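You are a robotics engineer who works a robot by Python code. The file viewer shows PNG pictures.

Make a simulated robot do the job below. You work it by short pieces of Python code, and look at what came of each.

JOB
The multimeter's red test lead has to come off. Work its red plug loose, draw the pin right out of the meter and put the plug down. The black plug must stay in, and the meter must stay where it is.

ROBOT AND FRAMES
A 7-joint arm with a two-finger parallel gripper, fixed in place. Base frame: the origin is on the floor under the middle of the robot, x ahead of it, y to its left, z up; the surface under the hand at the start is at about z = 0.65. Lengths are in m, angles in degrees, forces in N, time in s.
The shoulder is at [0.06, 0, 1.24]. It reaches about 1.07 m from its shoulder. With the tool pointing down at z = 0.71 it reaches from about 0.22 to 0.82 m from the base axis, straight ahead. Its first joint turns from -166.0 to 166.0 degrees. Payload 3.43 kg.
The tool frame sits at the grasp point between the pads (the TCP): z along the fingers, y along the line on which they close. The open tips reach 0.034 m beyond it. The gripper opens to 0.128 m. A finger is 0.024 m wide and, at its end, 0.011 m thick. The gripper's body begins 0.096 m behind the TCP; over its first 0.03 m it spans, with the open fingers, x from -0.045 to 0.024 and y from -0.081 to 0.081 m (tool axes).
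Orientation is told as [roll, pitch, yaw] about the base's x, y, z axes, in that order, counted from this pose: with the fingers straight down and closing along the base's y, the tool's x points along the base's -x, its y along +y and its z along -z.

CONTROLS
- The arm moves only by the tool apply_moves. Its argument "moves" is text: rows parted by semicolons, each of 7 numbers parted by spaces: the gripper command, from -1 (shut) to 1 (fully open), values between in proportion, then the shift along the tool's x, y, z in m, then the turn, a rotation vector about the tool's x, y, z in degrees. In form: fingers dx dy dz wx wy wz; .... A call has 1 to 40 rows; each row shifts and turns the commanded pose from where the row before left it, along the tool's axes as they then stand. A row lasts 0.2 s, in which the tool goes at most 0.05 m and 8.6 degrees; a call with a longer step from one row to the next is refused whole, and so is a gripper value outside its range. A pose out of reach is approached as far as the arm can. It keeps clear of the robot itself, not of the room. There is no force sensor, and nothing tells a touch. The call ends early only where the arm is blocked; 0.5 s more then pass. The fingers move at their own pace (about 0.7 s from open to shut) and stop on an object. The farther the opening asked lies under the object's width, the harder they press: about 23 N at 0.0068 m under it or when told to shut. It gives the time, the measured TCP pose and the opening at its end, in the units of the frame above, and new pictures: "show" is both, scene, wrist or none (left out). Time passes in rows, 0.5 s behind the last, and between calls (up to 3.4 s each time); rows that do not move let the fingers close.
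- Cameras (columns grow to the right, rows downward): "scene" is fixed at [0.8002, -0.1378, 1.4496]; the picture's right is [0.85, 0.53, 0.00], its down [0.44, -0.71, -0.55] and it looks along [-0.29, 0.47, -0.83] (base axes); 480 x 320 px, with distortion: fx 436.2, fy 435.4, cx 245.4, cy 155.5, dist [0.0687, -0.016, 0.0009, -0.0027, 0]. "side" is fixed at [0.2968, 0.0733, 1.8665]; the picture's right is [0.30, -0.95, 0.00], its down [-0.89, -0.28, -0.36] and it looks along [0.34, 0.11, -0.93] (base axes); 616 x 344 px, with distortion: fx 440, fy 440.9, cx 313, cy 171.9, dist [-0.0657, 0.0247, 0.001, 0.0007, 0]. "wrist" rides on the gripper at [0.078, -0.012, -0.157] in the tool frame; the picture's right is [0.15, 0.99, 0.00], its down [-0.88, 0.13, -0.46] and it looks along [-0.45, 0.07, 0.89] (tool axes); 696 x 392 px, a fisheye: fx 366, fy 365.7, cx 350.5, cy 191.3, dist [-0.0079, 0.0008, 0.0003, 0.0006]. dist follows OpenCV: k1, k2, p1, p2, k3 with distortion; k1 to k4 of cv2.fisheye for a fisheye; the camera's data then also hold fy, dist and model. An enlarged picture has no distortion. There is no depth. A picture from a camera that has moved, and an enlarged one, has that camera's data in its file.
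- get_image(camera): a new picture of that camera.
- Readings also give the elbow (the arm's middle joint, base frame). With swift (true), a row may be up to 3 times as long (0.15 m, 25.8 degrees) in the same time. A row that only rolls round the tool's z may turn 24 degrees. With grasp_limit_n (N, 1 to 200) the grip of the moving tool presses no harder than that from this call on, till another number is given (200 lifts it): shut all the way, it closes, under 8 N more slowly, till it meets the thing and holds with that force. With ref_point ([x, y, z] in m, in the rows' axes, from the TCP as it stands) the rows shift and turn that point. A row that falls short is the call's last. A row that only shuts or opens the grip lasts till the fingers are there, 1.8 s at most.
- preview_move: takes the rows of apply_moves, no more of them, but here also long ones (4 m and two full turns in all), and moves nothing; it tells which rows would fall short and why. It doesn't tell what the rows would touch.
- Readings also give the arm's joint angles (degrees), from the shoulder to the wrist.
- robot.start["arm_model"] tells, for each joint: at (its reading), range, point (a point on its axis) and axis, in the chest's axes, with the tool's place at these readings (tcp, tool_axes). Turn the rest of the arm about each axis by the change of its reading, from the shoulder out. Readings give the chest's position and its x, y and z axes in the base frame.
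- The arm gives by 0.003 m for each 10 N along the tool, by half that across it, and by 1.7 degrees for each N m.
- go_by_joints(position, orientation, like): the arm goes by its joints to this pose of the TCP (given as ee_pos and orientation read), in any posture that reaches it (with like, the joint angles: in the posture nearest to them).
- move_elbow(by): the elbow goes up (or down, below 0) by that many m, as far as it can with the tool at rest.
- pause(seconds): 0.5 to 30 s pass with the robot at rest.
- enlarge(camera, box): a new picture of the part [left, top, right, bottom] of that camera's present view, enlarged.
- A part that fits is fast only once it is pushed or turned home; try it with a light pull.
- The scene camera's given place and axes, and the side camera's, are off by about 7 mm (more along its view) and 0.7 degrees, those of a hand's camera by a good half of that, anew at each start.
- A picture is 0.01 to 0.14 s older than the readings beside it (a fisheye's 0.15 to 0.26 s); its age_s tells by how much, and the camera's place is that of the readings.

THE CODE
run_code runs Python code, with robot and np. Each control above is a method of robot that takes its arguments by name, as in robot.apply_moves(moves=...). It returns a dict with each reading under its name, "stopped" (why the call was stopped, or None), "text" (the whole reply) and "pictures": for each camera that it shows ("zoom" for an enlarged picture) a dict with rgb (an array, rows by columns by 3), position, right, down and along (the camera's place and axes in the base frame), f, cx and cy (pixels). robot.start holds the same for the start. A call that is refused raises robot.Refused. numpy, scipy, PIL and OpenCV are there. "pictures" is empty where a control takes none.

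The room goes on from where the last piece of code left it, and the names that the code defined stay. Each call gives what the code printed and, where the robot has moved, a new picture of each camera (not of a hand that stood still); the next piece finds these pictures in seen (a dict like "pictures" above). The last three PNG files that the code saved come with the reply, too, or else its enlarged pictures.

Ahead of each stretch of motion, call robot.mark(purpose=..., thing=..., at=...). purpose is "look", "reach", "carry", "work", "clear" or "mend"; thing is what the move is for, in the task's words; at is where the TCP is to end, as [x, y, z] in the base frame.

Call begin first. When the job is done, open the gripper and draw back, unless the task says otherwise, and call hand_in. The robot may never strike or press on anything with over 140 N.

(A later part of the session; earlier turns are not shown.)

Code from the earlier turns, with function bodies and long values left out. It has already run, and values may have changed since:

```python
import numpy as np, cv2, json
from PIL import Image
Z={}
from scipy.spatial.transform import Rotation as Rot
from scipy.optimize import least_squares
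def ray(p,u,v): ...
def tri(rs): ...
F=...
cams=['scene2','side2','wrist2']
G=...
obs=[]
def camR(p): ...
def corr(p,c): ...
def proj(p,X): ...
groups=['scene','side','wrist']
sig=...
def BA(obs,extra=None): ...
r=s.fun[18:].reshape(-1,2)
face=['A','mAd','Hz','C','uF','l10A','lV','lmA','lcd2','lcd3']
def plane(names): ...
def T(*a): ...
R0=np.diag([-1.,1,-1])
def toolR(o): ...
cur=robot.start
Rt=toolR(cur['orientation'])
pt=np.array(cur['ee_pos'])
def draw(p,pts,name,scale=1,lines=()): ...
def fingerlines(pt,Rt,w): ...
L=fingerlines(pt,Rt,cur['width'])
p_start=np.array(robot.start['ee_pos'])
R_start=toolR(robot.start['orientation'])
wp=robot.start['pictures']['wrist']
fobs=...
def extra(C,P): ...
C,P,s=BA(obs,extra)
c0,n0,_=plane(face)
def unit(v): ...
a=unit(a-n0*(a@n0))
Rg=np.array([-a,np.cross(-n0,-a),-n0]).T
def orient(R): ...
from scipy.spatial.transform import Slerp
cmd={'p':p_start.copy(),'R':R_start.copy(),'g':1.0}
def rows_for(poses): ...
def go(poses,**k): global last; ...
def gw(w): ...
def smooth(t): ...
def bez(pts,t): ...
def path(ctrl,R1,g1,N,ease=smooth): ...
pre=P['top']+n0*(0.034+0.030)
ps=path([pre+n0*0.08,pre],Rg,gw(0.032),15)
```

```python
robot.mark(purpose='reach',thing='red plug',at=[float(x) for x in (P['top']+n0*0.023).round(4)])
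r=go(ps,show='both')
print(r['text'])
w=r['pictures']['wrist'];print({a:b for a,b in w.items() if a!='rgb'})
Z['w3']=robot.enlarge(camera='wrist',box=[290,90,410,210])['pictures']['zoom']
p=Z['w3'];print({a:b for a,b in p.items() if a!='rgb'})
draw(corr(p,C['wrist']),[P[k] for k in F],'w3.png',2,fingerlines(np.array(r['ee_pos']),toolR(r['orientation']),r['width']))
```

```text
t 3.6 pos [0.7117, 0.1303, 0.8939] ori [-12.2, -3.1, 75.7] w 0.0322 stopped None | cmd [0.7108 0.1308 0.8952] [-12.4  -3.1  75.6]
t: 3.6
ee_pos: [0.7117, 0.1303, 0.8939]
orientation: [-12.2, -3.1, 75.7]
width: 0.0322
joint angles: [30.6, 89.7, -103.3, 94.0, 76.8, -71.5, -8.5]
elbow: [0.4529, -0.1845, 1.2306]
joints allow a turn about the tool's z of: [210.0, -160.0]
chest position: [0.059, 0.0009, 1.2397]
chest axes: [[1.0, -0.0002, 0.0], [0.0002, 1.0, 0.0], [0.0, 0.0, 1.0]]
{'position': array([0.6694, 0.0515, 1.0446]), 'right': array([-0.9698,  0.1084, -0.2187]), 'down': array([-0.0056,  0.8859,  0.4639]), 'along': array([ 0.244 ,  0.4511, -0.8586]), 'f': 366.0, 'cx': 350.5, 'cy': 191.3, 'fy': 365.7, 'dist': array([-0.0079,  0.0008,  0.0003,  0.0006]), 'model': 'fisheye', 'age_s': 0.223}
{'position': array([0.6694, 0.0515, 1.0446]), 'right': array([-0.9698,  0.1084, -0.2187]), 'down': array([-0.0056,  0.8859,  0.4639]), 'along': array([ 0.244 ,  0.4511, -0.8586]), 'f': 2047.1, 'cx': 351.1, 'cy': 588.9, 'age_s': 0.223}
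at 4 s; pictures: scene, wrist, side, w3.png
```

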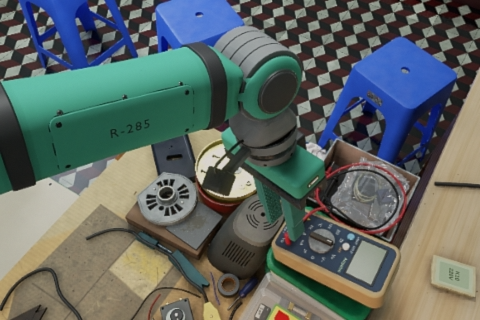

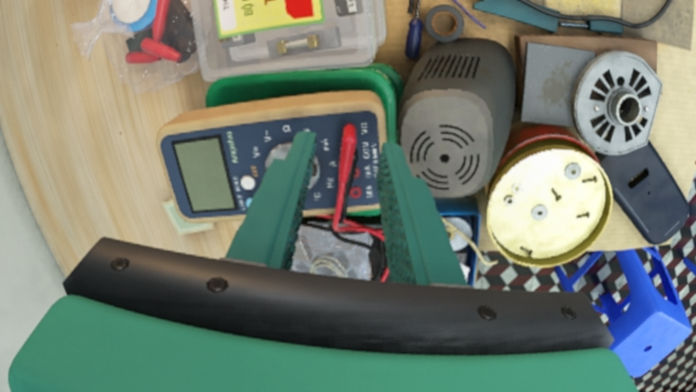

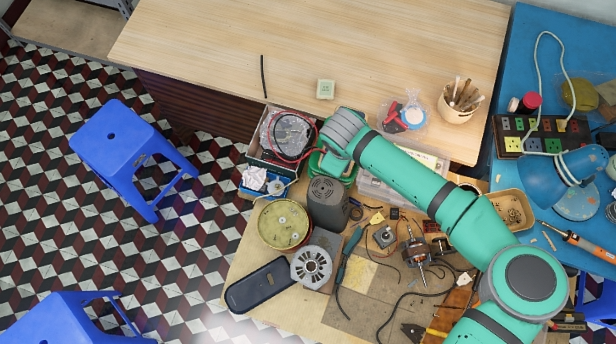

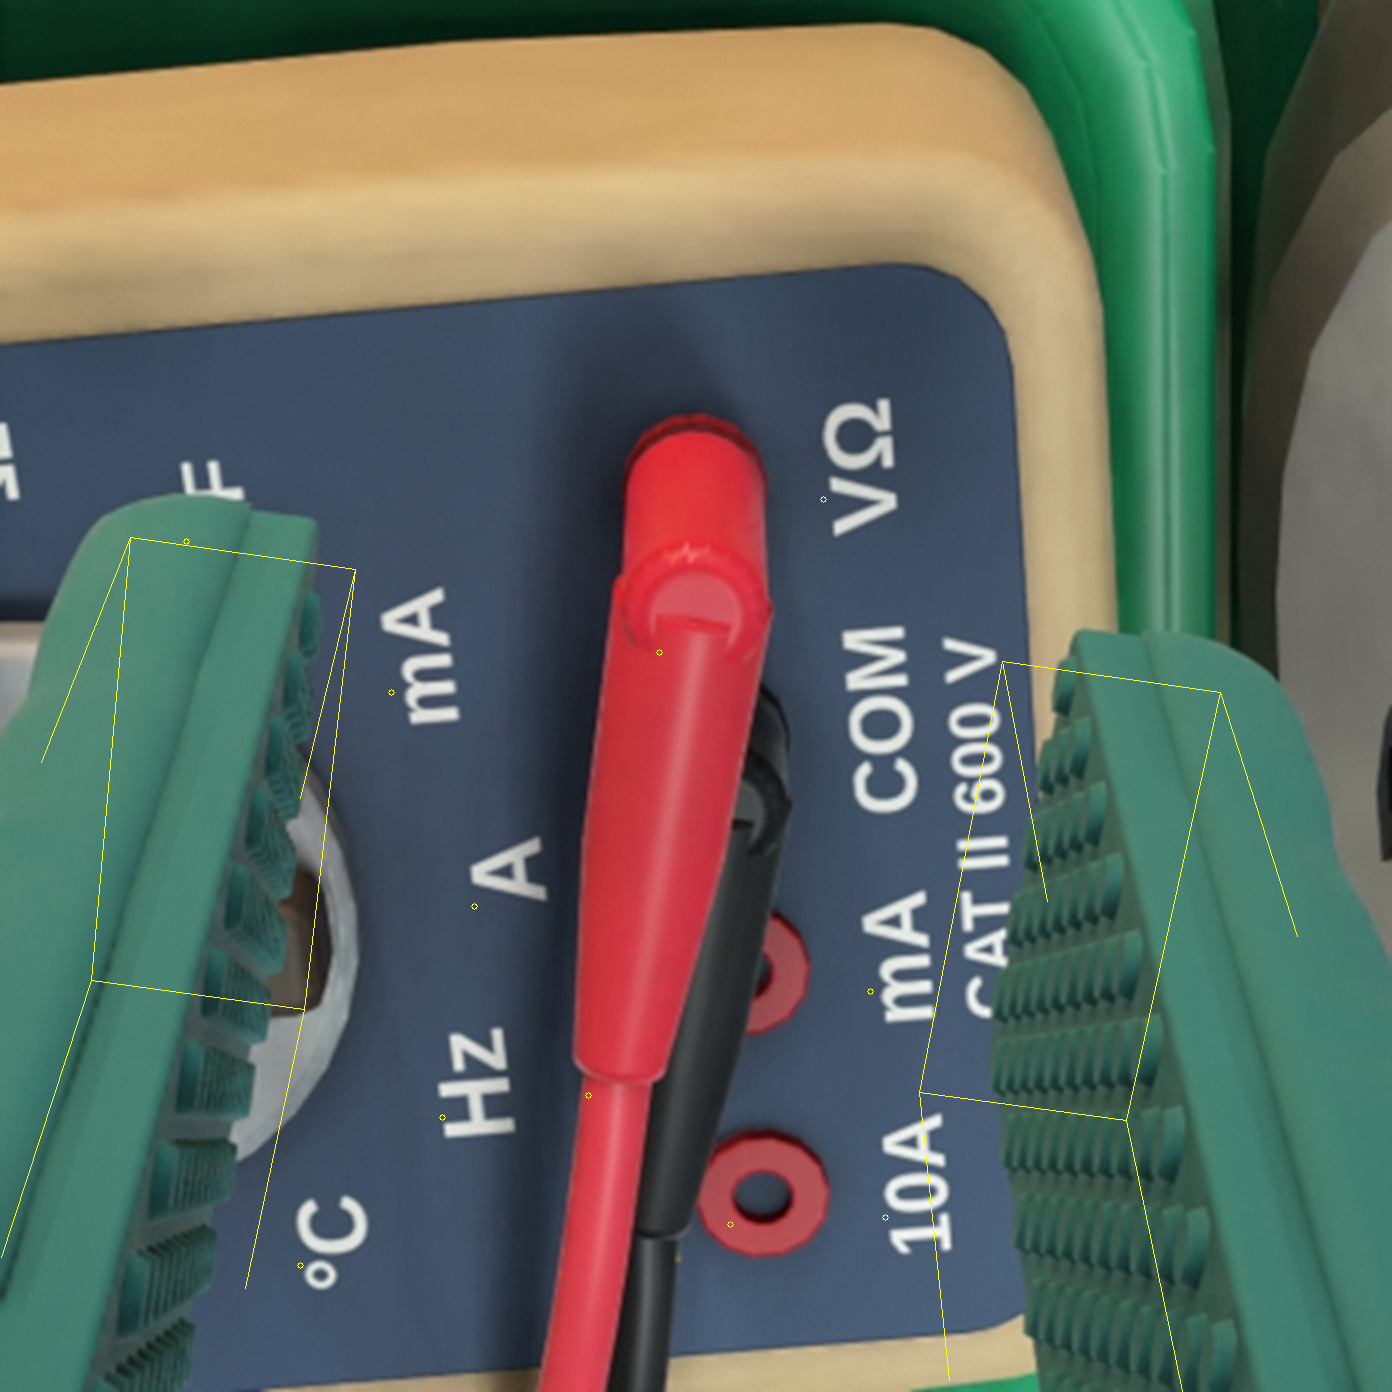

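```python
r1=r
Z['w3b']=robot.enlarge(camera='wrist',box=[290,90,410,210])['pictures']['zoom']
Z['w3W']=robot.enlarge(camera='wrist',box=[150,0,620,300])['pictures']['zoom']
zz=robot.enlarge(camera='scene',box=[255,185,335,255]);Z['s3']=zz['pictures']['zoom']
print(zz['text'])
for k in ['w3b','w3W','s3']:
    p=Z[k];print(k,p['rgb'].shape,{a:b for a,b in p.items() if a!='rgb'})
print(np.abs(Z['w3b']['rgb'].astype(int)-Z['w3']['rgb']).mean())
draw(Z['w3W'],[],'w3W.png',2)
draw(corr(Z['s3'],C['scene']),[P['top']],'s3.png',3,fingerlines(np.array(r['ee_pos']),toolR(r['orientation']),r['width']))
```

```text
4.58 times; it has an f, cx and cy of its own
w3b (696, 696, 3) {'position': array([0.6694, 0.0515, 1.0446]), 'right': array([-0.9698,  0.1084, -0.2187]), 'down': array([-0.0056,  0.8859,  0.4639]), 'along': array([ 0.244 ,  0.4511, -0.8586]), 'f': 2047.1, 'cx': 351.1, 'cy': 588.9, 'age_s': 0.223}
w3W (696, 696, 3) {'position': array([0.6694, 0.0515, 1.0446]), 'right': array([-0.9698,  0.1084, -0.2187]), 'down': array([-0.0056,  0.8859,  0.4639]), 'along': array([ 0.244 ,  0.4511, -0.8586]), 'f': 401.6, 'cx': 276.2, 'cy': 419.8, 'age_s': 0.223}
s3 (320, 480, 3) {'position': array([ 0.8002, -0.1378,  1.4496]), 'right': array([0.8486, 0.5291, 0.    ]), 'down': array([ 0.4402, -0.7059, -0.5549]), 'along': array([-0.2936,  0.4708, -0.8319]), 'f': 1998.6, 'cx': 12.9, 'cy': -135.1, 'age_s': 0.075}
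1.9279641189941428
at 4 s; pictures: w3W.png, s3.png
```

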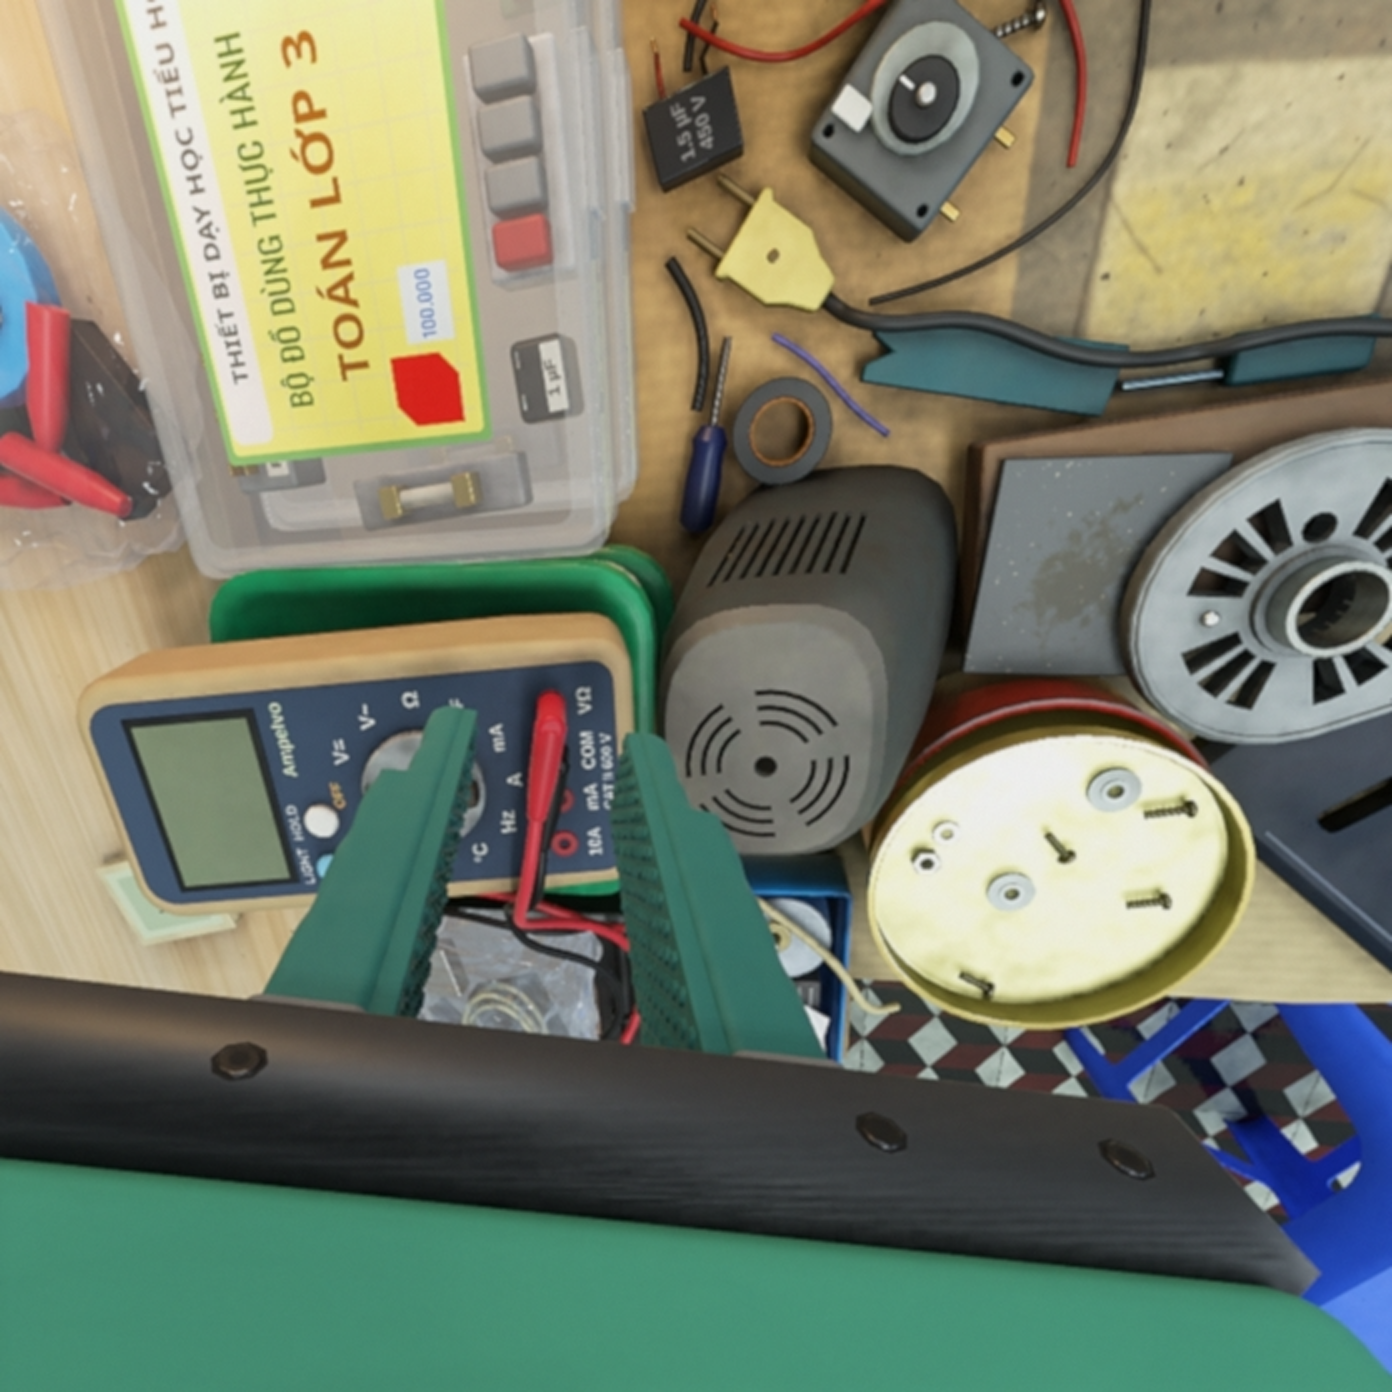

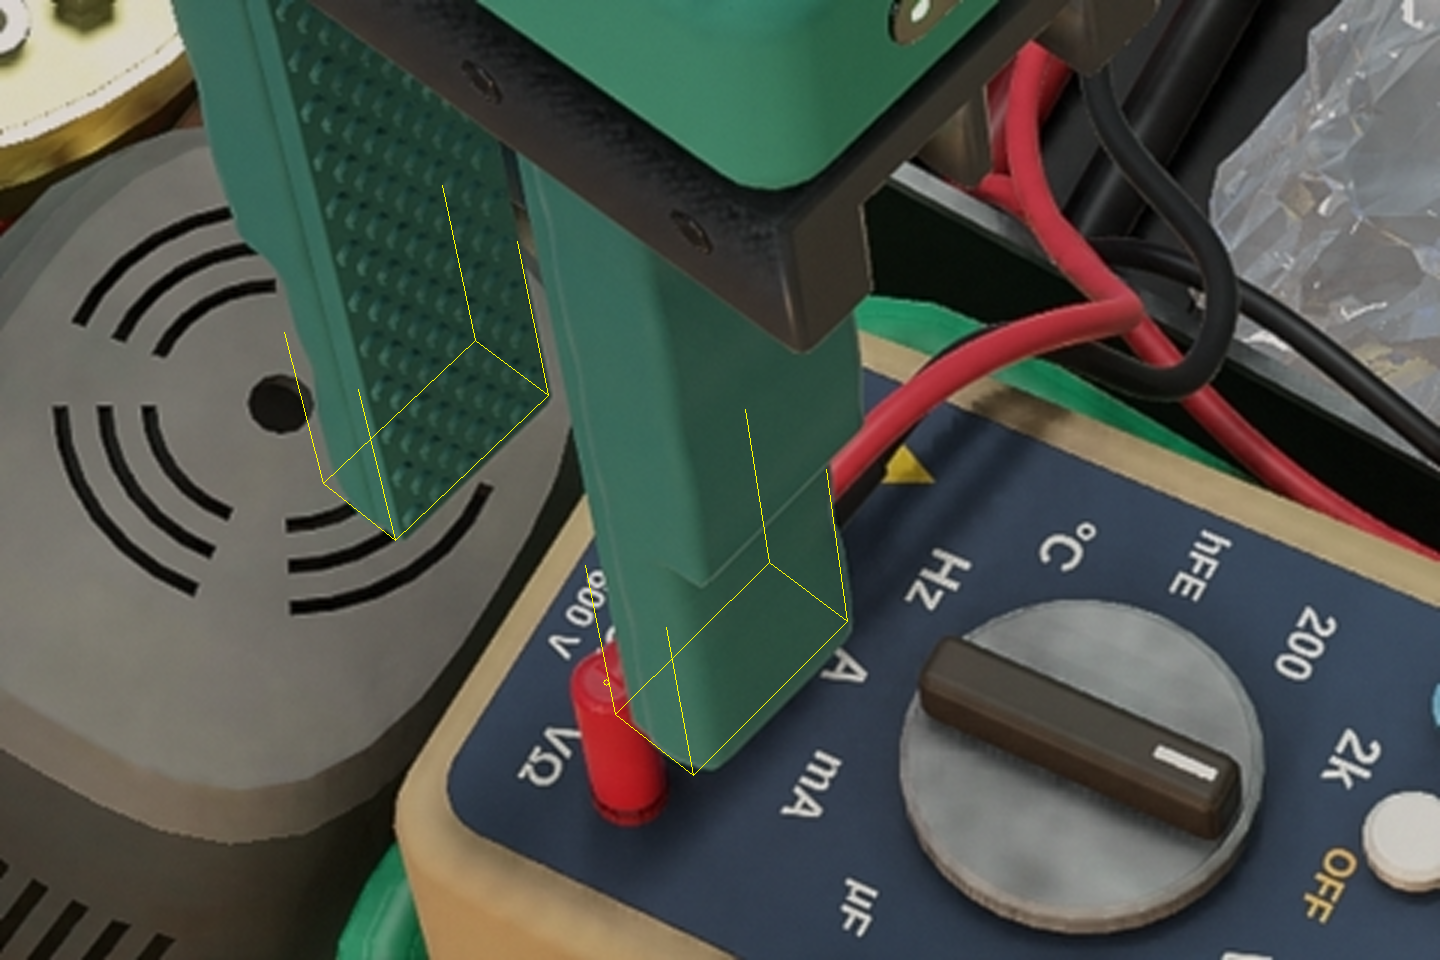

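```python
obs2=list(obs)
for k,uv in {'top':(697,610),'sleeve':(620,1063),'A':(510,870),'mAd':(419,656),'Hz':(478,1082),'C':(335,1241),'l10A':(916,1184),'lV':(860,467),'lmA':(897,957),'s10A':(763,1193),'base':(695,481)}.items():
    obs2.append((k,'wrist',Z['w3'],(uv[0]-.5)/2,(uv[1]-.5)/2,1.5))
obs2.append(('base','scene',Z['scene2'],332/2,487/2,1.5));obs2.append(('base','side',Z['side2'],706/2,390/2,1.5))
for k,uv in {'hole':(765,766),'w1':(1010,891),'w2':(1114,790),'uF1':(554,378),'yp':(773,255),'cw':(897,1007),'lcd2':(183,888),'lcd3':(292,877)}.items():
    obs2.append((k,'wrist',Z['w3W'],(uv[0]-.5)/2,(uv[1]-.5)/2,0.8))
p1=np.array(r1['ee_pos']);R1=toolR(r1['orientation'])
names=sorted({o[0] for o in obs2})
second=[id(Z['w3']),id(Z['w3W'])]
def unpack(x):
    C={g:x[6*i:6*i+6] for i,g in enumerate(groups)}
    return C,x[18:24],x[24:30],x[30:33],dict(zip(names,x[33:].reshape(-1,3)))
def moved(p,e,pt):
    q=dict(p);E=Rot.from_rotvec(e[3:]).as_matrix()
    q['position']=pt+e[:3]+E@(p['position']-pt)
    for k in ('right','down','along'): q[k]=E@p[k]
    return q
def res(x):
    C,e0,e1,fp,Pp=unpack(x)
    se=np.r_[[.0007]*3,np.radians([.12]*3)]
    r=[C[g]/sig[g] for g in groups]+[e0/se,e1/se,fp/[.0007,.002,.001]]
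    for n,g,p,u,v,s in obs2:
        q=corr(p,C[g])
        if g=='wrist': q=moved(q,e1,p1) if id(p) in second else moved(q,e0,p_start)
        r.append((proj(q,Pp[n])-[u,v])/s)
    def fx(sx,sy,w): return np.array([sx*(.012+fp[0]),sy*(w/2+.001+fp[1]),.034+fp[2]])
    for p,uv,sx,sy in [(Z['fl'],(481,207),1,-1),(Z['fl'],(482,446),-1,-1),(Z['fr'],(197,200),1,1),(Z['fr'],(130,418),-1,1)]:
        r.append((proj(corr(p,C['wrist']),p_start+R_start@fx(sx,sy,.1278))-uv)/5)
    for uv,sx,sy in [((316/2,520/2),1,-1),((1077/2,632/2),1,1)]:
        r.append((proj(corr(Z['w3'],C['wrist']),p1+R1@fx(sx,sy,.0322))-uv)/3)
    for uv,sx,sy in [((152,243),1,1),((472,339),1,-1)]:
        r.append((proj(corr(Z['fs'],C['side']),p_start+e0[:3]+Rot.from_rotvec(e0[3:]).apply(R_start@fx(sx,sy,.1278)))-uv)/2.5)
    for uv,sx,sy in [((395/3,539/3),1,1),((550/3,396/3),-1,1)]:
        r.append((proj(corr(Z['s3'],C['scene']),p1+e1[:3]+Rot.from_rotvec(e1[3:]).apply(R1@fx(sx,sy,.0322)))-uv)/1.5)
    return np.concatenate(r)
P['base']=P['top']-n0*0.023
x0=np.r_[np.concatenate([C[g] for g in groups]),np.zeros(15),np.ravel([P[n] for n in names])]
s=least_squares(res,x0,loss='soft_l1',f_scale=2,x_scale=.001)
C,e0,e1,fp,P=unpack(s.x)
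for g in groups: print(g,C[g][:3].round(4),np.degrees(C[g][3:]).round(2))
print(e0.round(4),e1.round(4),fp.round(4)); print(s.fun[-20:].round(1), np.abs(s.fun).max())
c0,n0,dd=plane(face);print(c0,n0,dd.round(4))
R1t=Rot.from_rotvec(e1[3:]).as_matrix()@R1;p1t=p1+e1[:3]
for k in ['top','base','sleeve','s10A','hole','uF1']: print(k,P[k].round(4),'tool',((P[k]-p1t)@R1t).round(4),'h',round((P[k]-c0)@n0,4))
print('n in tool',n0@R1t, 'true-cmd',((p1t-cmd['p'])@R1t).round(4))
```

```text
scene [ 0.0033 -0.0005 -0.0057] [0.08 0.85 0.3 ]
side [-0.0021 -0.001  -0.0121] [ 0.21 -0.08 -0.14]
wrist [ 0.0031  0.0025 -0.0058] [-0.   -0.04 -0.  ]
[-0.0005 -0.      0.     -0.0008  0.0019 -0.0002] [ 0.0004 -0.0001 -0.0002  0.001  -0.001   0.0002] [0.0007 0.0018 0.001 ]
[ 0.4 -3.3  0.2 -1.9  3.1 -2.9  2.  -0.4  0.3  2.  -2.8  0.9 -1.   1.
  1.1  0.4  0.9 -0.5  1.7 -2.5] 3.285379298049952
[0.75970723 0.15950368 0.81750588] [-0.22805992  0.00567287  0.97363057] [-0.0001 -0.0001 -0.     -0.0001 -0.      0.0002  0.      0.0002  0.0006
 -0.0007]
top [0.7232 0.1281 0.8343] tool [0.0026 0.0016 0.0604] h 0.0245
base [0.729  0.1285 0.809 ] tool [0.0022 0.0015 0.0863] h -0.0014
sleeve [0.7317 0.1577 0.8324] tool [-0.0281  0.0014  0.0641] h 0.0209
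s10A [0.7293 0.1778 0.8117] tool [-0.0457  0.0131  0.0838] h 0.0014
hole [0.6622 0.1671 0.7717] tool [-0.0167  0.0822  0.1081] h -0.0223
uF1 [0.7353 0.0351 0.7342] tool [ 0.0952 -0.0121  0.1607] h -0.0762
n in tool [-0.00317014  0.01059899 -0.9999388 ] true-cmd [ 0.0003 -0.001   0.0018]
at 4 s; pictures: none, as the robot has not moved
```

```python
offp=p1t-cmd['p']; offR=R1t@cmd['R'].T
n=unit(0.7*n0+0.3*(-R1t[:,2]))
a=P['sleeve']-P['top'];a=unit(a-n*(a@n))
Rg_true=np.array([-a,np.cross(-n,-a),-n]).T
pg_true=P['top']+n*(0.035-0.010)
pg=pg_true-offp; Rg=offR.T@Rg_true
print(pg,orient(Rg),(pg-cmd['p'])@cmd['R'])
robot.mark(purpose='reach',thing='red plug',at=[float(x) for x in pg.round(4)])
ps=path([pg+n*0.02,pg],Rg,gw(0.024),6)
r=go(ps,show='both')
Z['w4']=robot.enlarge(camera='wrist',box=[290,100,410,220])['pictures']['zoom']
Z['s4']=robot.enlarge(camera='scene',box=[255,190,335,260])['pictures']['zoom']
draw(corr(Z['w4'],C['wrist']),[P[k] for k in F],'w4.png',2)
draw(corr(Z['s4'],C['scene']),[P['top']],'s4.png',3,fingerlines(np.array(r['ee_pos']),toolR(r['orientation']),r['width']))
```

```text
[0.71626115 0.12880116 0.86016586] [-12.85361997  -2.99134348  75.36891664] [0.00244935 0.00188519 0.03542541]
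t 5.3 pos [0.7174, 0.1282, 0.8597] ori [-12.8, -3.1, 75.3] w 0.0244 stopped None | cmd [0.7163 0.1288 0.8602] [-12.9  -3.   75.4]
at 5 s; pictures: scene, wrist, side, w4.png, s4.png
```

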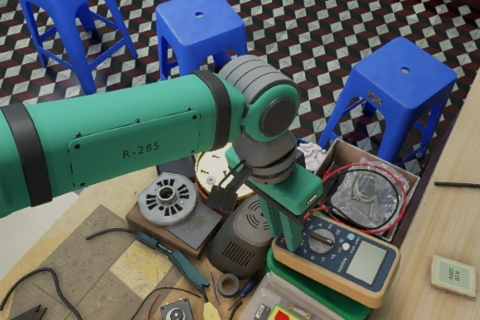

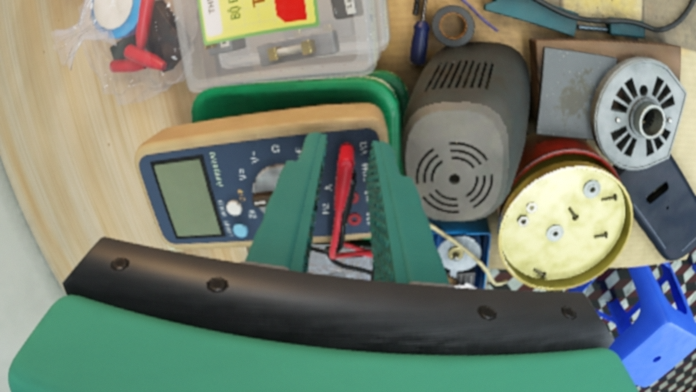

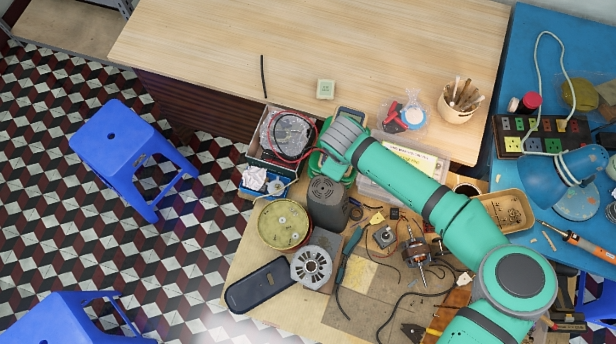

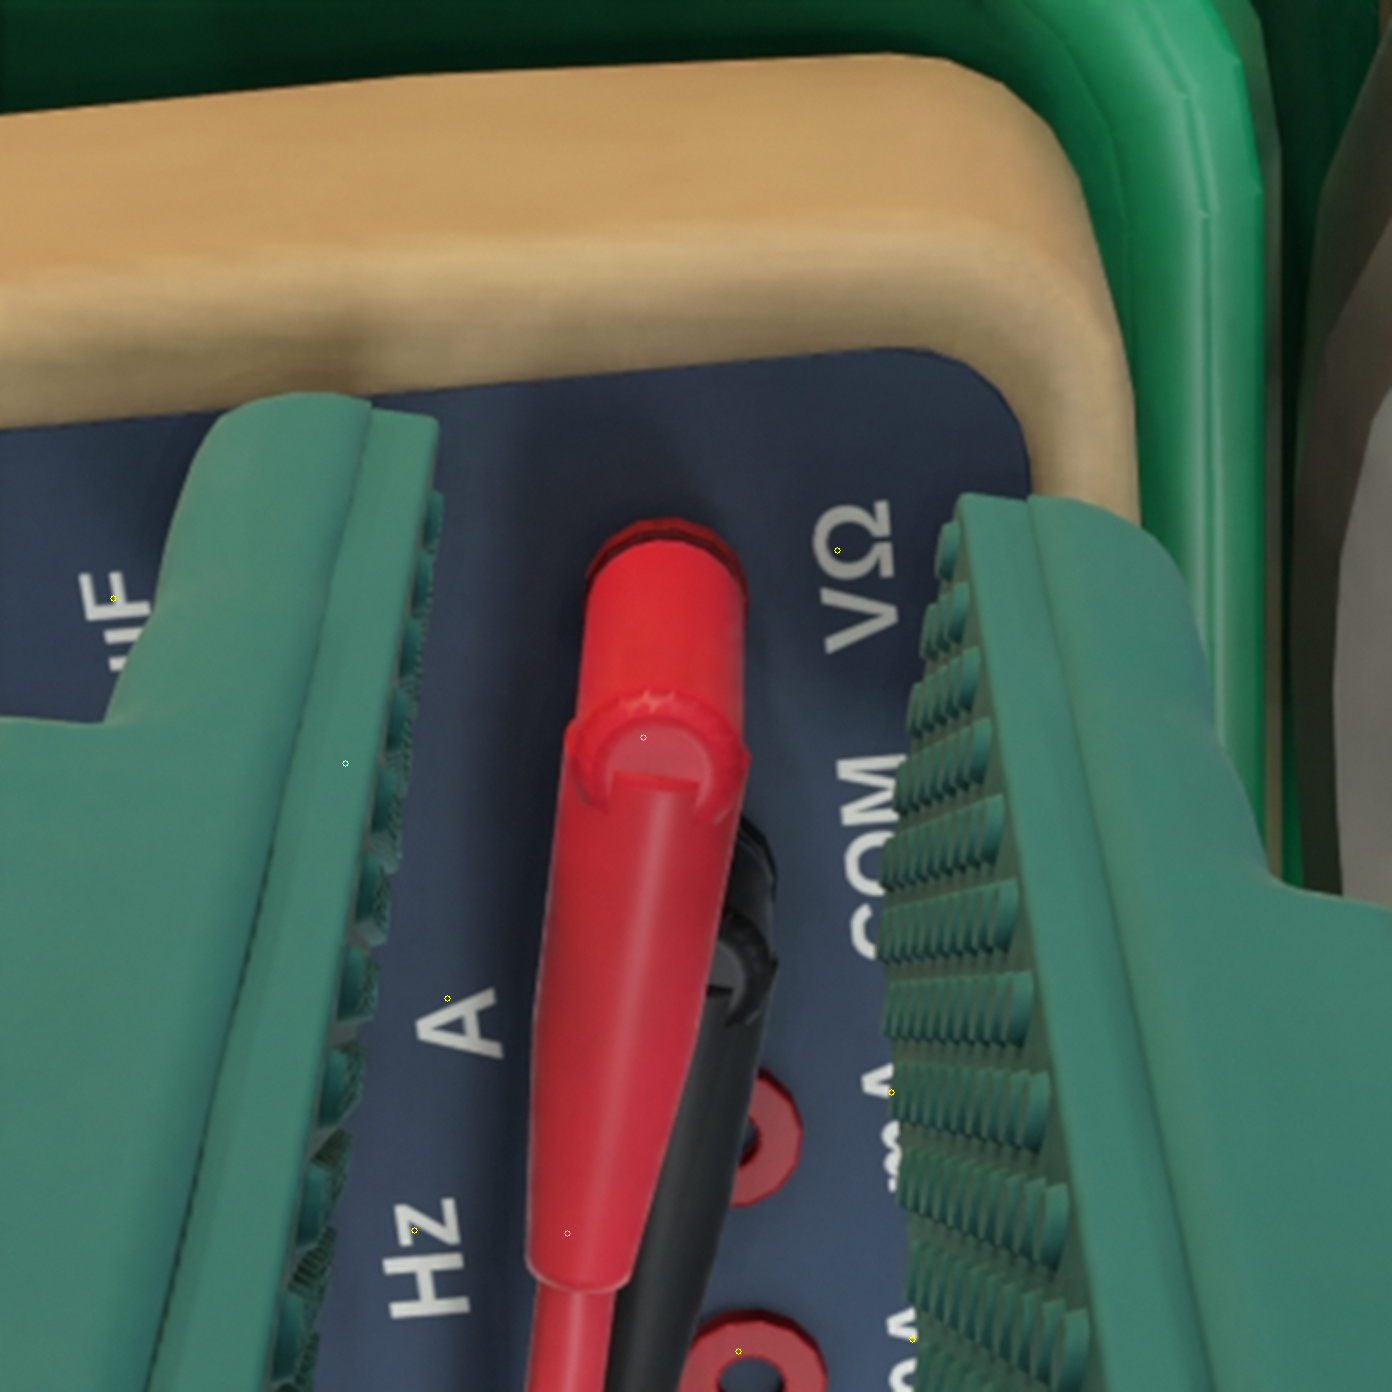

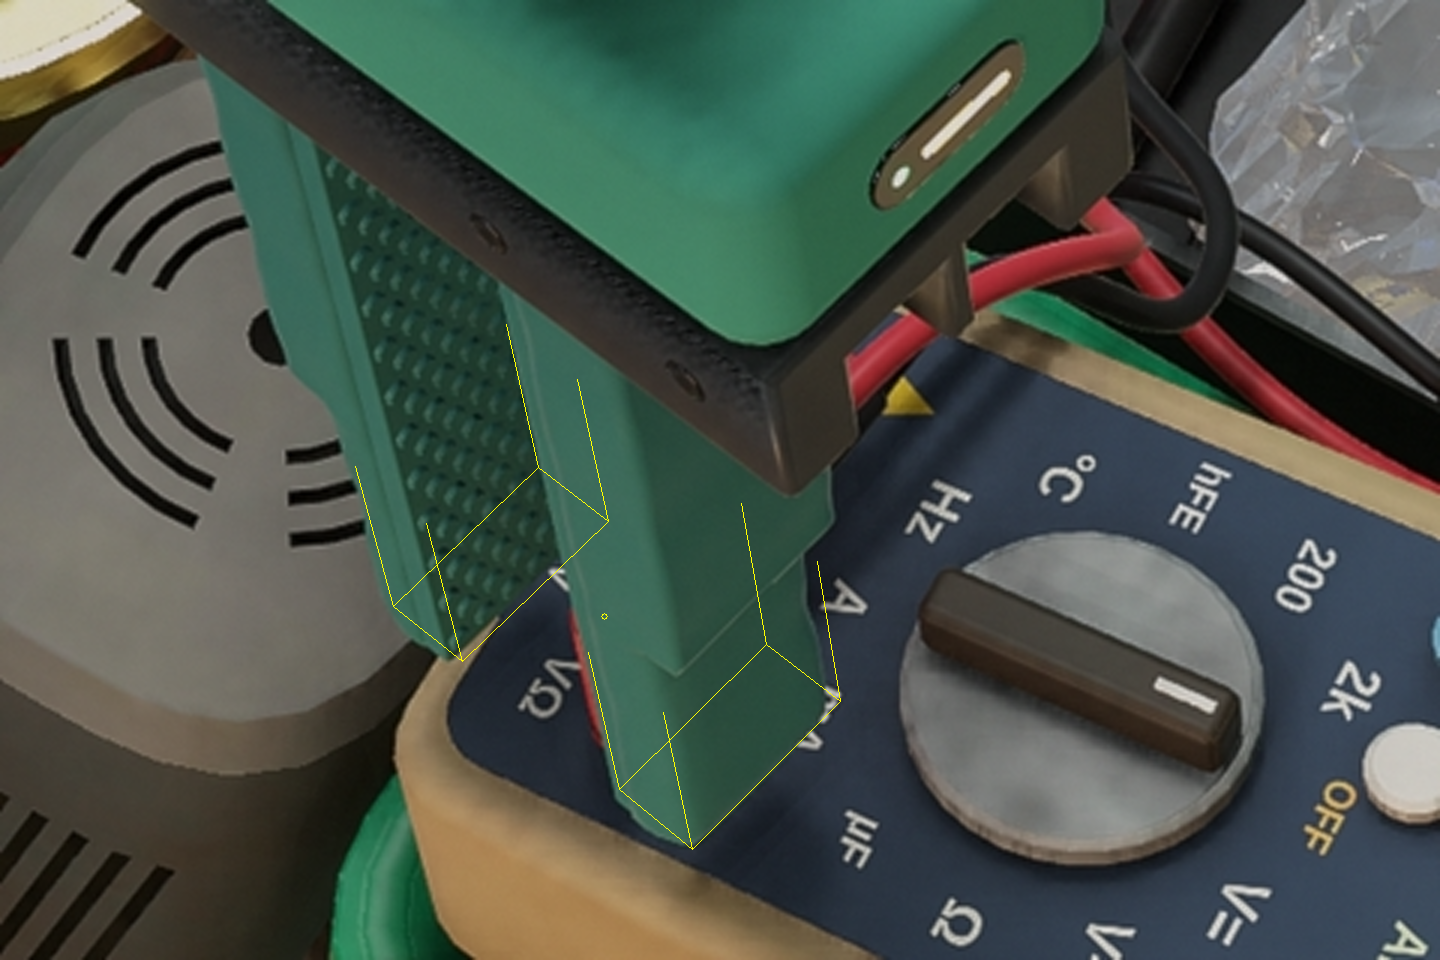

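```python
def camtool(p,r):
    q=corr(p,C['wrist']);pt=np.array(r['ee_pos']);Rt=toolR(r['orientation'])
    return q
cam_t=corr(Z['w3'],C['wrist'])
CT={'position':(cam_t['position']-p1)@R1,**{k:cam_t[k]@R1 for k in ('right','down','along')}}
def intool(p): 
    q=dict(p);q.update(CT);return q
def pnp(p,pts,r,scale=2):
    q=intool(p);pt=np.array(r['ee_pos']);Rt=toolR(r['orientation'])
    def f(e):
        S=Rot.from_rotvec(e[3:]).as_matrix()@Rt
        return np.r_[np.concatenate([(proj(q,(P[k]-pt-e[:3])@S)-(np.array(uv)-.5)/scale)/1.5 for k,uv in pts.items()]),e/np.r_[[.002]*3,[.003]*3]]
    e=least_squares(f,np.zeros(6),x_scale=.001).x
    return pt+e[:3],Rot.from_rotvec(e[3:]).as_matrix()@Rt
pt4,R4=pnp(Z['w4'],{'top':(659,765),'sleeve':(579,1266),'A':(461,1023),'Hz':(427,1258),'lV':(856,577),'s10A':(750,1381)},last)
tt=(P['top']-pt4)@R4;print(tt,(P['sleeve']-pt4)@R4,n0@R4)
REF=robot.enlarge(camera='scene',box=[270,200,400,310])['pictures']['zoom']
```

```text
[0.00052027 0.0002462  0.02494033] [-0.03012648  0.00030542  0.02853425] [-3.98182449e-05 -9.29784804e-04 -9.99999567e-01]
at 5 s; pictures: 026_zoom.png
```

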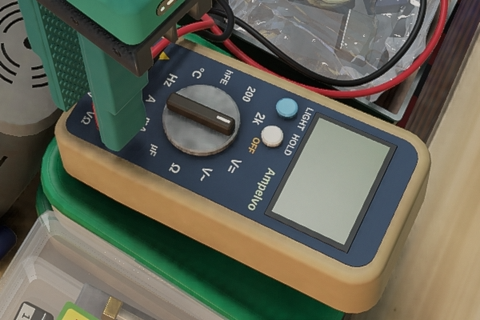

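```python
REFS=robot.enlarge(camera='scene',box=[270,200,400,310])['pictures']['zoom']
def meter_shift(show=None):
    z=robot.enlarge(camera='scene',box=[270,200,400,310])['pictures']['zoom']
    A=cv2.cvtColor(REFS['rgb'],cv2.COLOR_RGB2GRAY);B=cv2.cvtColor(z['rgb'],cv2.COLOR_RGB2GRAY)
    pts=np.array([[174,168],[205,185],[237,195],[272,138],[287,108],[268,213],[346,250],[396,147],[225,78],[224,124]],np.float32)
    q,st,er=cv2.calcOpticalFlowPyrLK(A,B,pts,None,winSize=(21,21),maxLevel=2)
    d=(q-pts)*0.70/z['f']*1000
    print('meter marks moved (mm, picture right/down):',np.round(d,1).tolist())
    return z
pc=cmd['p']+cmd['R']@np.array([0.0004,0.0002,0])
r=go([(-1,pc,cmd['R']),(-1,pc,cmd['R']),(-1,pc,cmd['R'])],show='none')
z=meter_shift()
Z['w5']=robot.enlarge(camera='wrist',box=[290,100,410,220])['pictures']['zoom']
```

```text
t 6.2 pos [0.7168, 0.1281, 0.8587] ori [-13.0, -3.2, 75.3] w 0.0078 stopped None | cmd [0.716  0.1285 0.8601] [-12.9  -3.   75.4]
meter marks moved (mm, picture right/down): [[-0.800000011920929, -0.10000000149011612], [-0.800000011920929, -0.10000000149011612], [-1.0, 0.699999988079071], [-0.800000011920929, -0.10000000149011612], [-0.8999999761581421, -0.10000000149011612], [-0.800000011920929, -0.10000000149011612], [-0.800000011920929, -0.10000000149011612], [-0.800000011920929, -0.10000000149011612], [-0.800000011920929, -0.10000000149011612], [-0.800000011920929, -0.10000000149011612]]
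at 6 s; pictures: scene, wrist, side, 027_zoom.png, 029_zoom.png, 030_zoom.png
```

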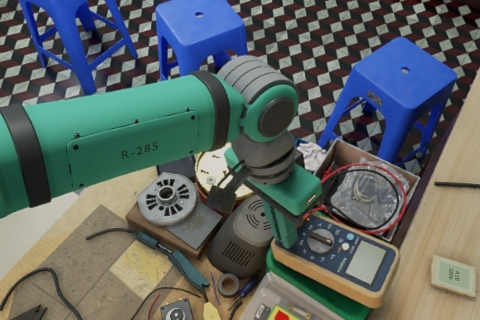

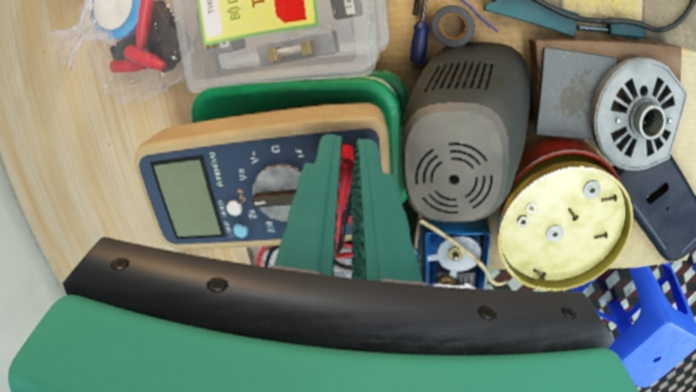

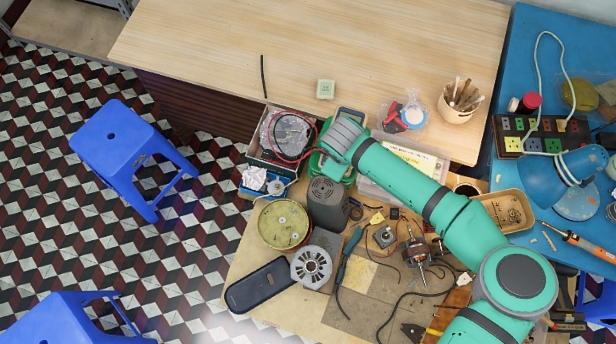

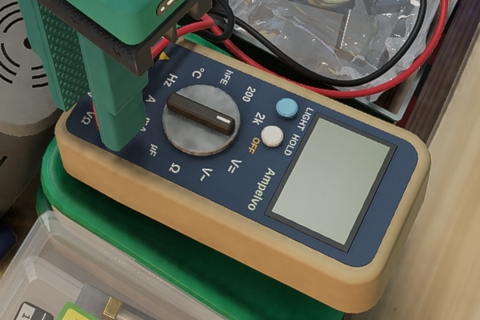

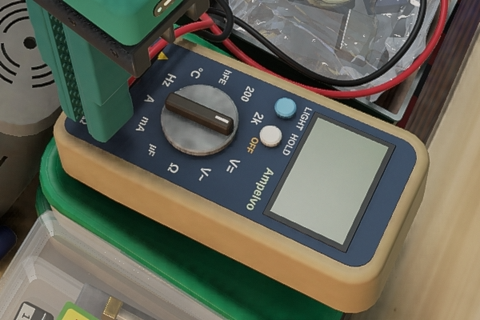

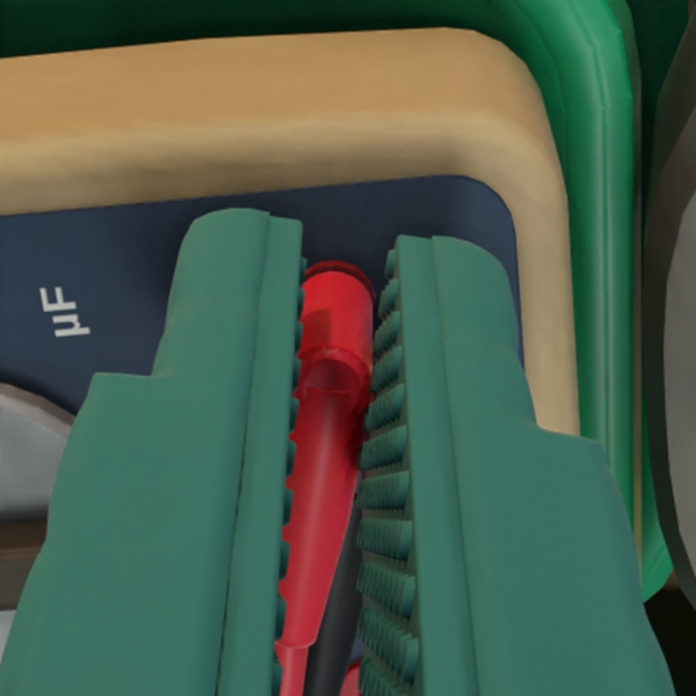

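```python
pG=cmd['p'].copy();RG=cmd['R'].copy();nG=-RG[:,2]
state={'h':0.0}
def twist(angles,dh):
    o=[]
    for a_ in angles:
        state['h']+=dh
        o.append((-1,pG+nG*state['h'],RG@Rot.from_euler('z',a_,degrees=True).as_matrix()))
    return o
robot.mark(purpose='work',thing='red plug',at=[float(x) for x in (pG+nG*0.035).round(4)])
cyc=[8,16,8,0,-8,-16,-8,0]
r=go(twist(cyc,0.0004),show='none')
z=meter_shift()
Z['w6']=robot.enlarge(camera='wrist',box=[290,100,410,220])['pictures']['zoom']
Z['s6']=robot.enlarge(camera='scene',box=[265,215,325,275])['pictures']['zoom']
```

```text
t 8.3 pos [0.7151, 0.1276, 0.8632] ori [-12.7, -3.4, 75.6] w 0.008 stopped None | cmd [0.7152 0.1285 0.8632] [-12.9  -3.   75.4]
meter marks moved (mm, picture right/down): [[-0.8999999761581421, -0.0], [-1.0, 0.10000000149011612], [-2.4000000953674316, 1.2999999523162842], [-0.699999988079071, 0.5], [-0.5, 0.6000000238418579], [-1.2000000476837158, 0.4000000059604645], [-1.2999999523162842, 0.800000011920929], [-0.699999988079071, 1.100000023841858], [-0.30000001192092896, 0.30000001192092896], [-0.699999988079071, 0.20000000298023224]]
at 8 s; pictures: scene, wrist, side, 033_zoom.png, 034_zoom.png, 035_zoom.png
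```

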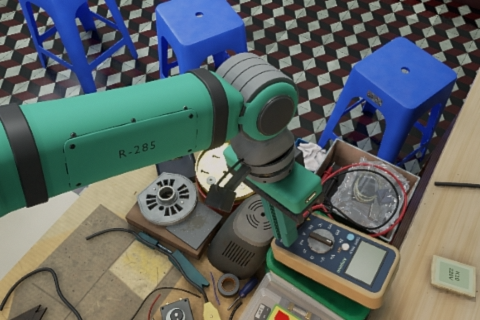

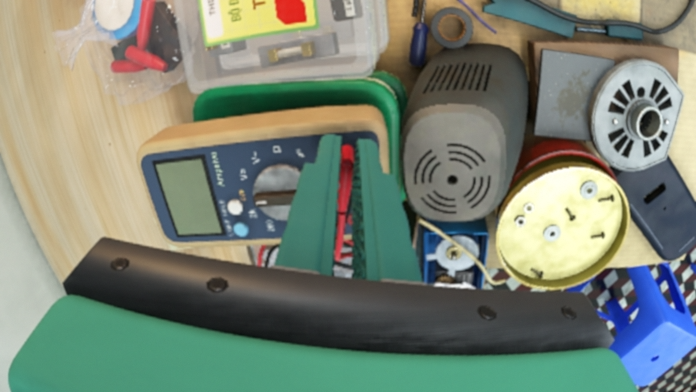

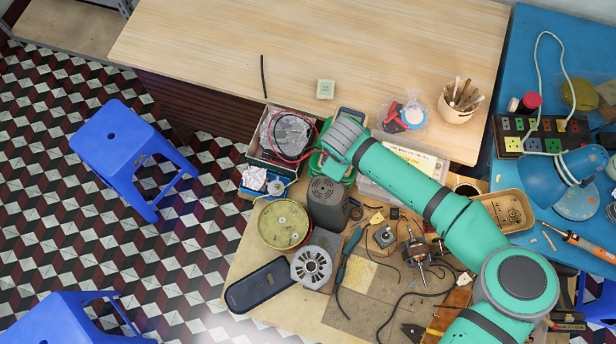

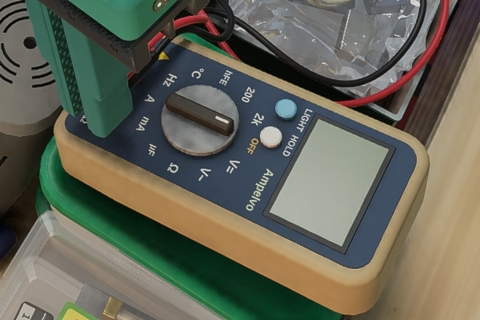

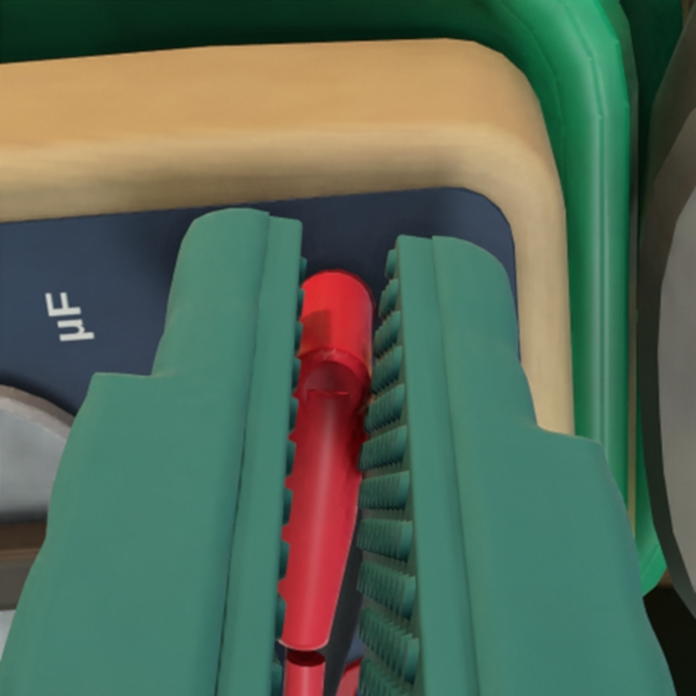

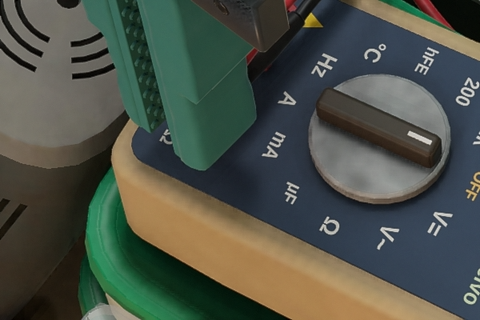

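```python
r=go(twist(cyc*2,0.0005),show='none')
z=meter_shift()
Z['w7']=robot.enlarge(camera='wrist',box=[290,100,410,220])['pictures']['zoom']
Z['s7']=robot.enlarge(camera='scene',box=[270,150,420,260])['pictures']['zoom']
```

```text
t 12.0 pos [0.7132, 0.1292, 0.8707] ori [-12.7, -3.1, 75.4] w 0.008 stopped None | cmd [0.7134 0.1285 0.871 ] [-12.9  -3.   75.4]
meter marks moved (mm, picture right/down): [[-0.8999999761581421, -0.0], [-1.0, 0.10000000149011612], [-1.0, -0.5], [-0.699999988079071, 0.5], [-0.5, 0.6000000238418579], [-1.2000000476837158, 0.4000000059604645], [-1.2999999523162842, 0.800000011920929], [-0.699999988079071, 1.100000023841858], [-0.30000001192092896, 0.30000001192092896], [-0.699999988079071, 0.20000000298023224]]
at 12 s; pictures: scene, wrist, side, 038_zoom.png, 039_zoom.png, 040_zoom.png
```

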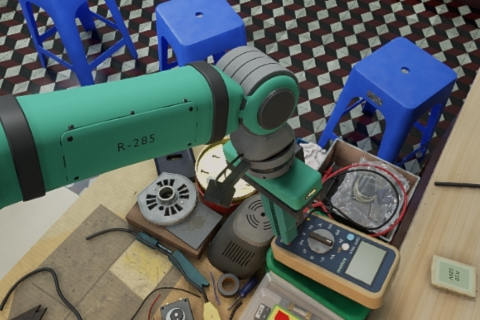

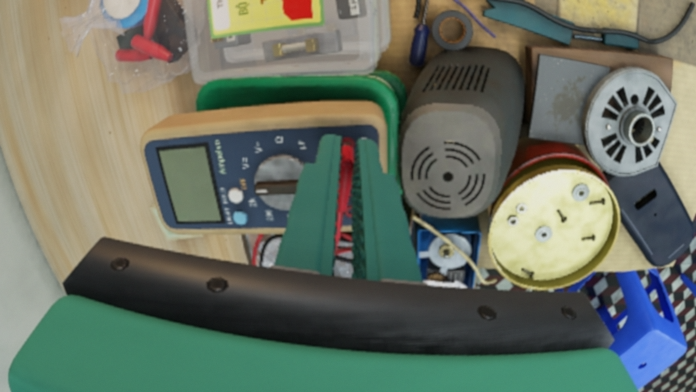

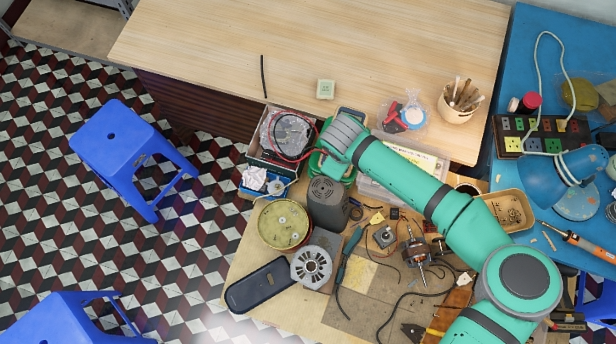

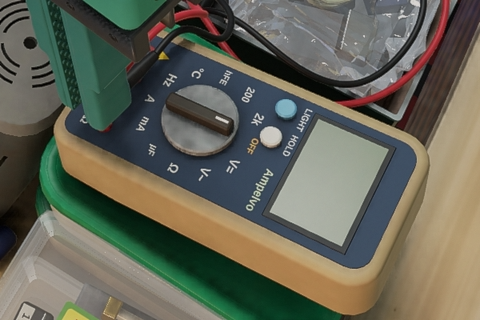

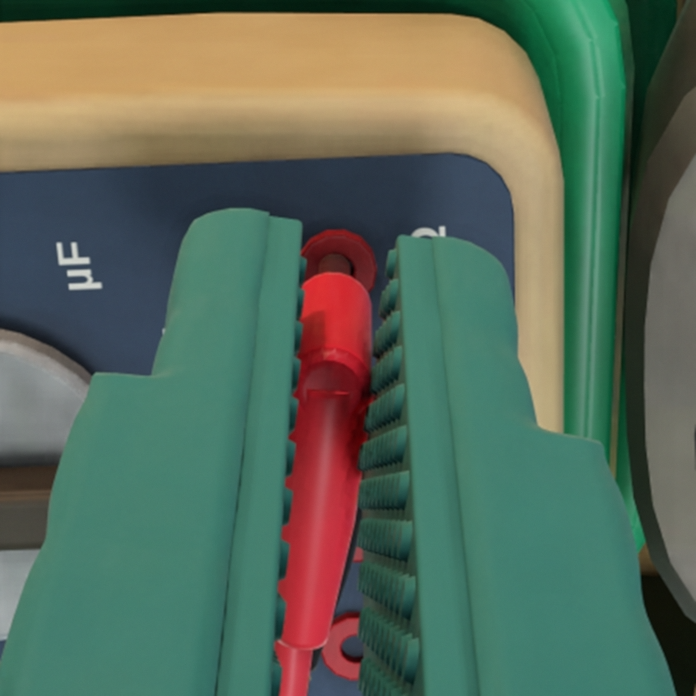

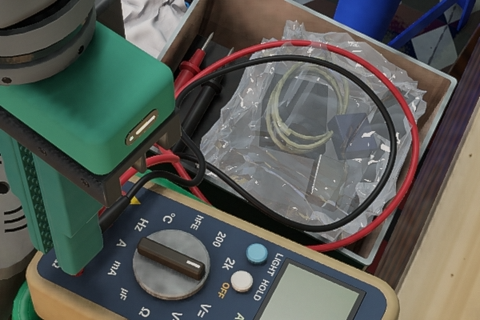

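```python
r=go(twist(cyc,0.0011)+twist([0,0,0],0.003),show='none')
z=meter_shift()
Z['w8']=robot.enlarge(camera='wrist',box=[290,90,410,210])['pictures']['zoom']
Z['s8']=robot.enlarge(camera='scene',box=[265,205,325,260])['pictures']['zoom']
Z['w8n']=robot.enlarge(camera='wrist',box=[317,112,377,172])['pictures']['zoom']
r8=r
print(state)
```

```text
t 14.5 pos [0.7098, 0.1282, 0.8874] ori [-12.8, -3.0, 75.5] w 0.0001 stopped None | cmd [0.7094 0.1287 0.8883] [-12.9  -3.   75.4]
meter marks moved (mm, picture right/down): [[-0.8999999761581421, -0.0], [-1.0, 0.10000000149011612], [-4.400000095367432, 2.0999999046325684], [-0.699999988079071, 0.5], [-0.6000000238418579, 0.6000000238418579], [-1.2000000476837158, 0.4000000059604645], [-1.2999999523162842, 0.800000011920929], [-0.699999988079071, 1.100000023841858], [-0.30000001192092896, 0.30000001192092896], [-0.699999988079071, 0.20000000298023224]]
{'h': 0.029000000000000005}
at 15 s; pictures: scene, wrist, side, 044_zoom.png, 045_zoom.png, 046_zoom.png
```

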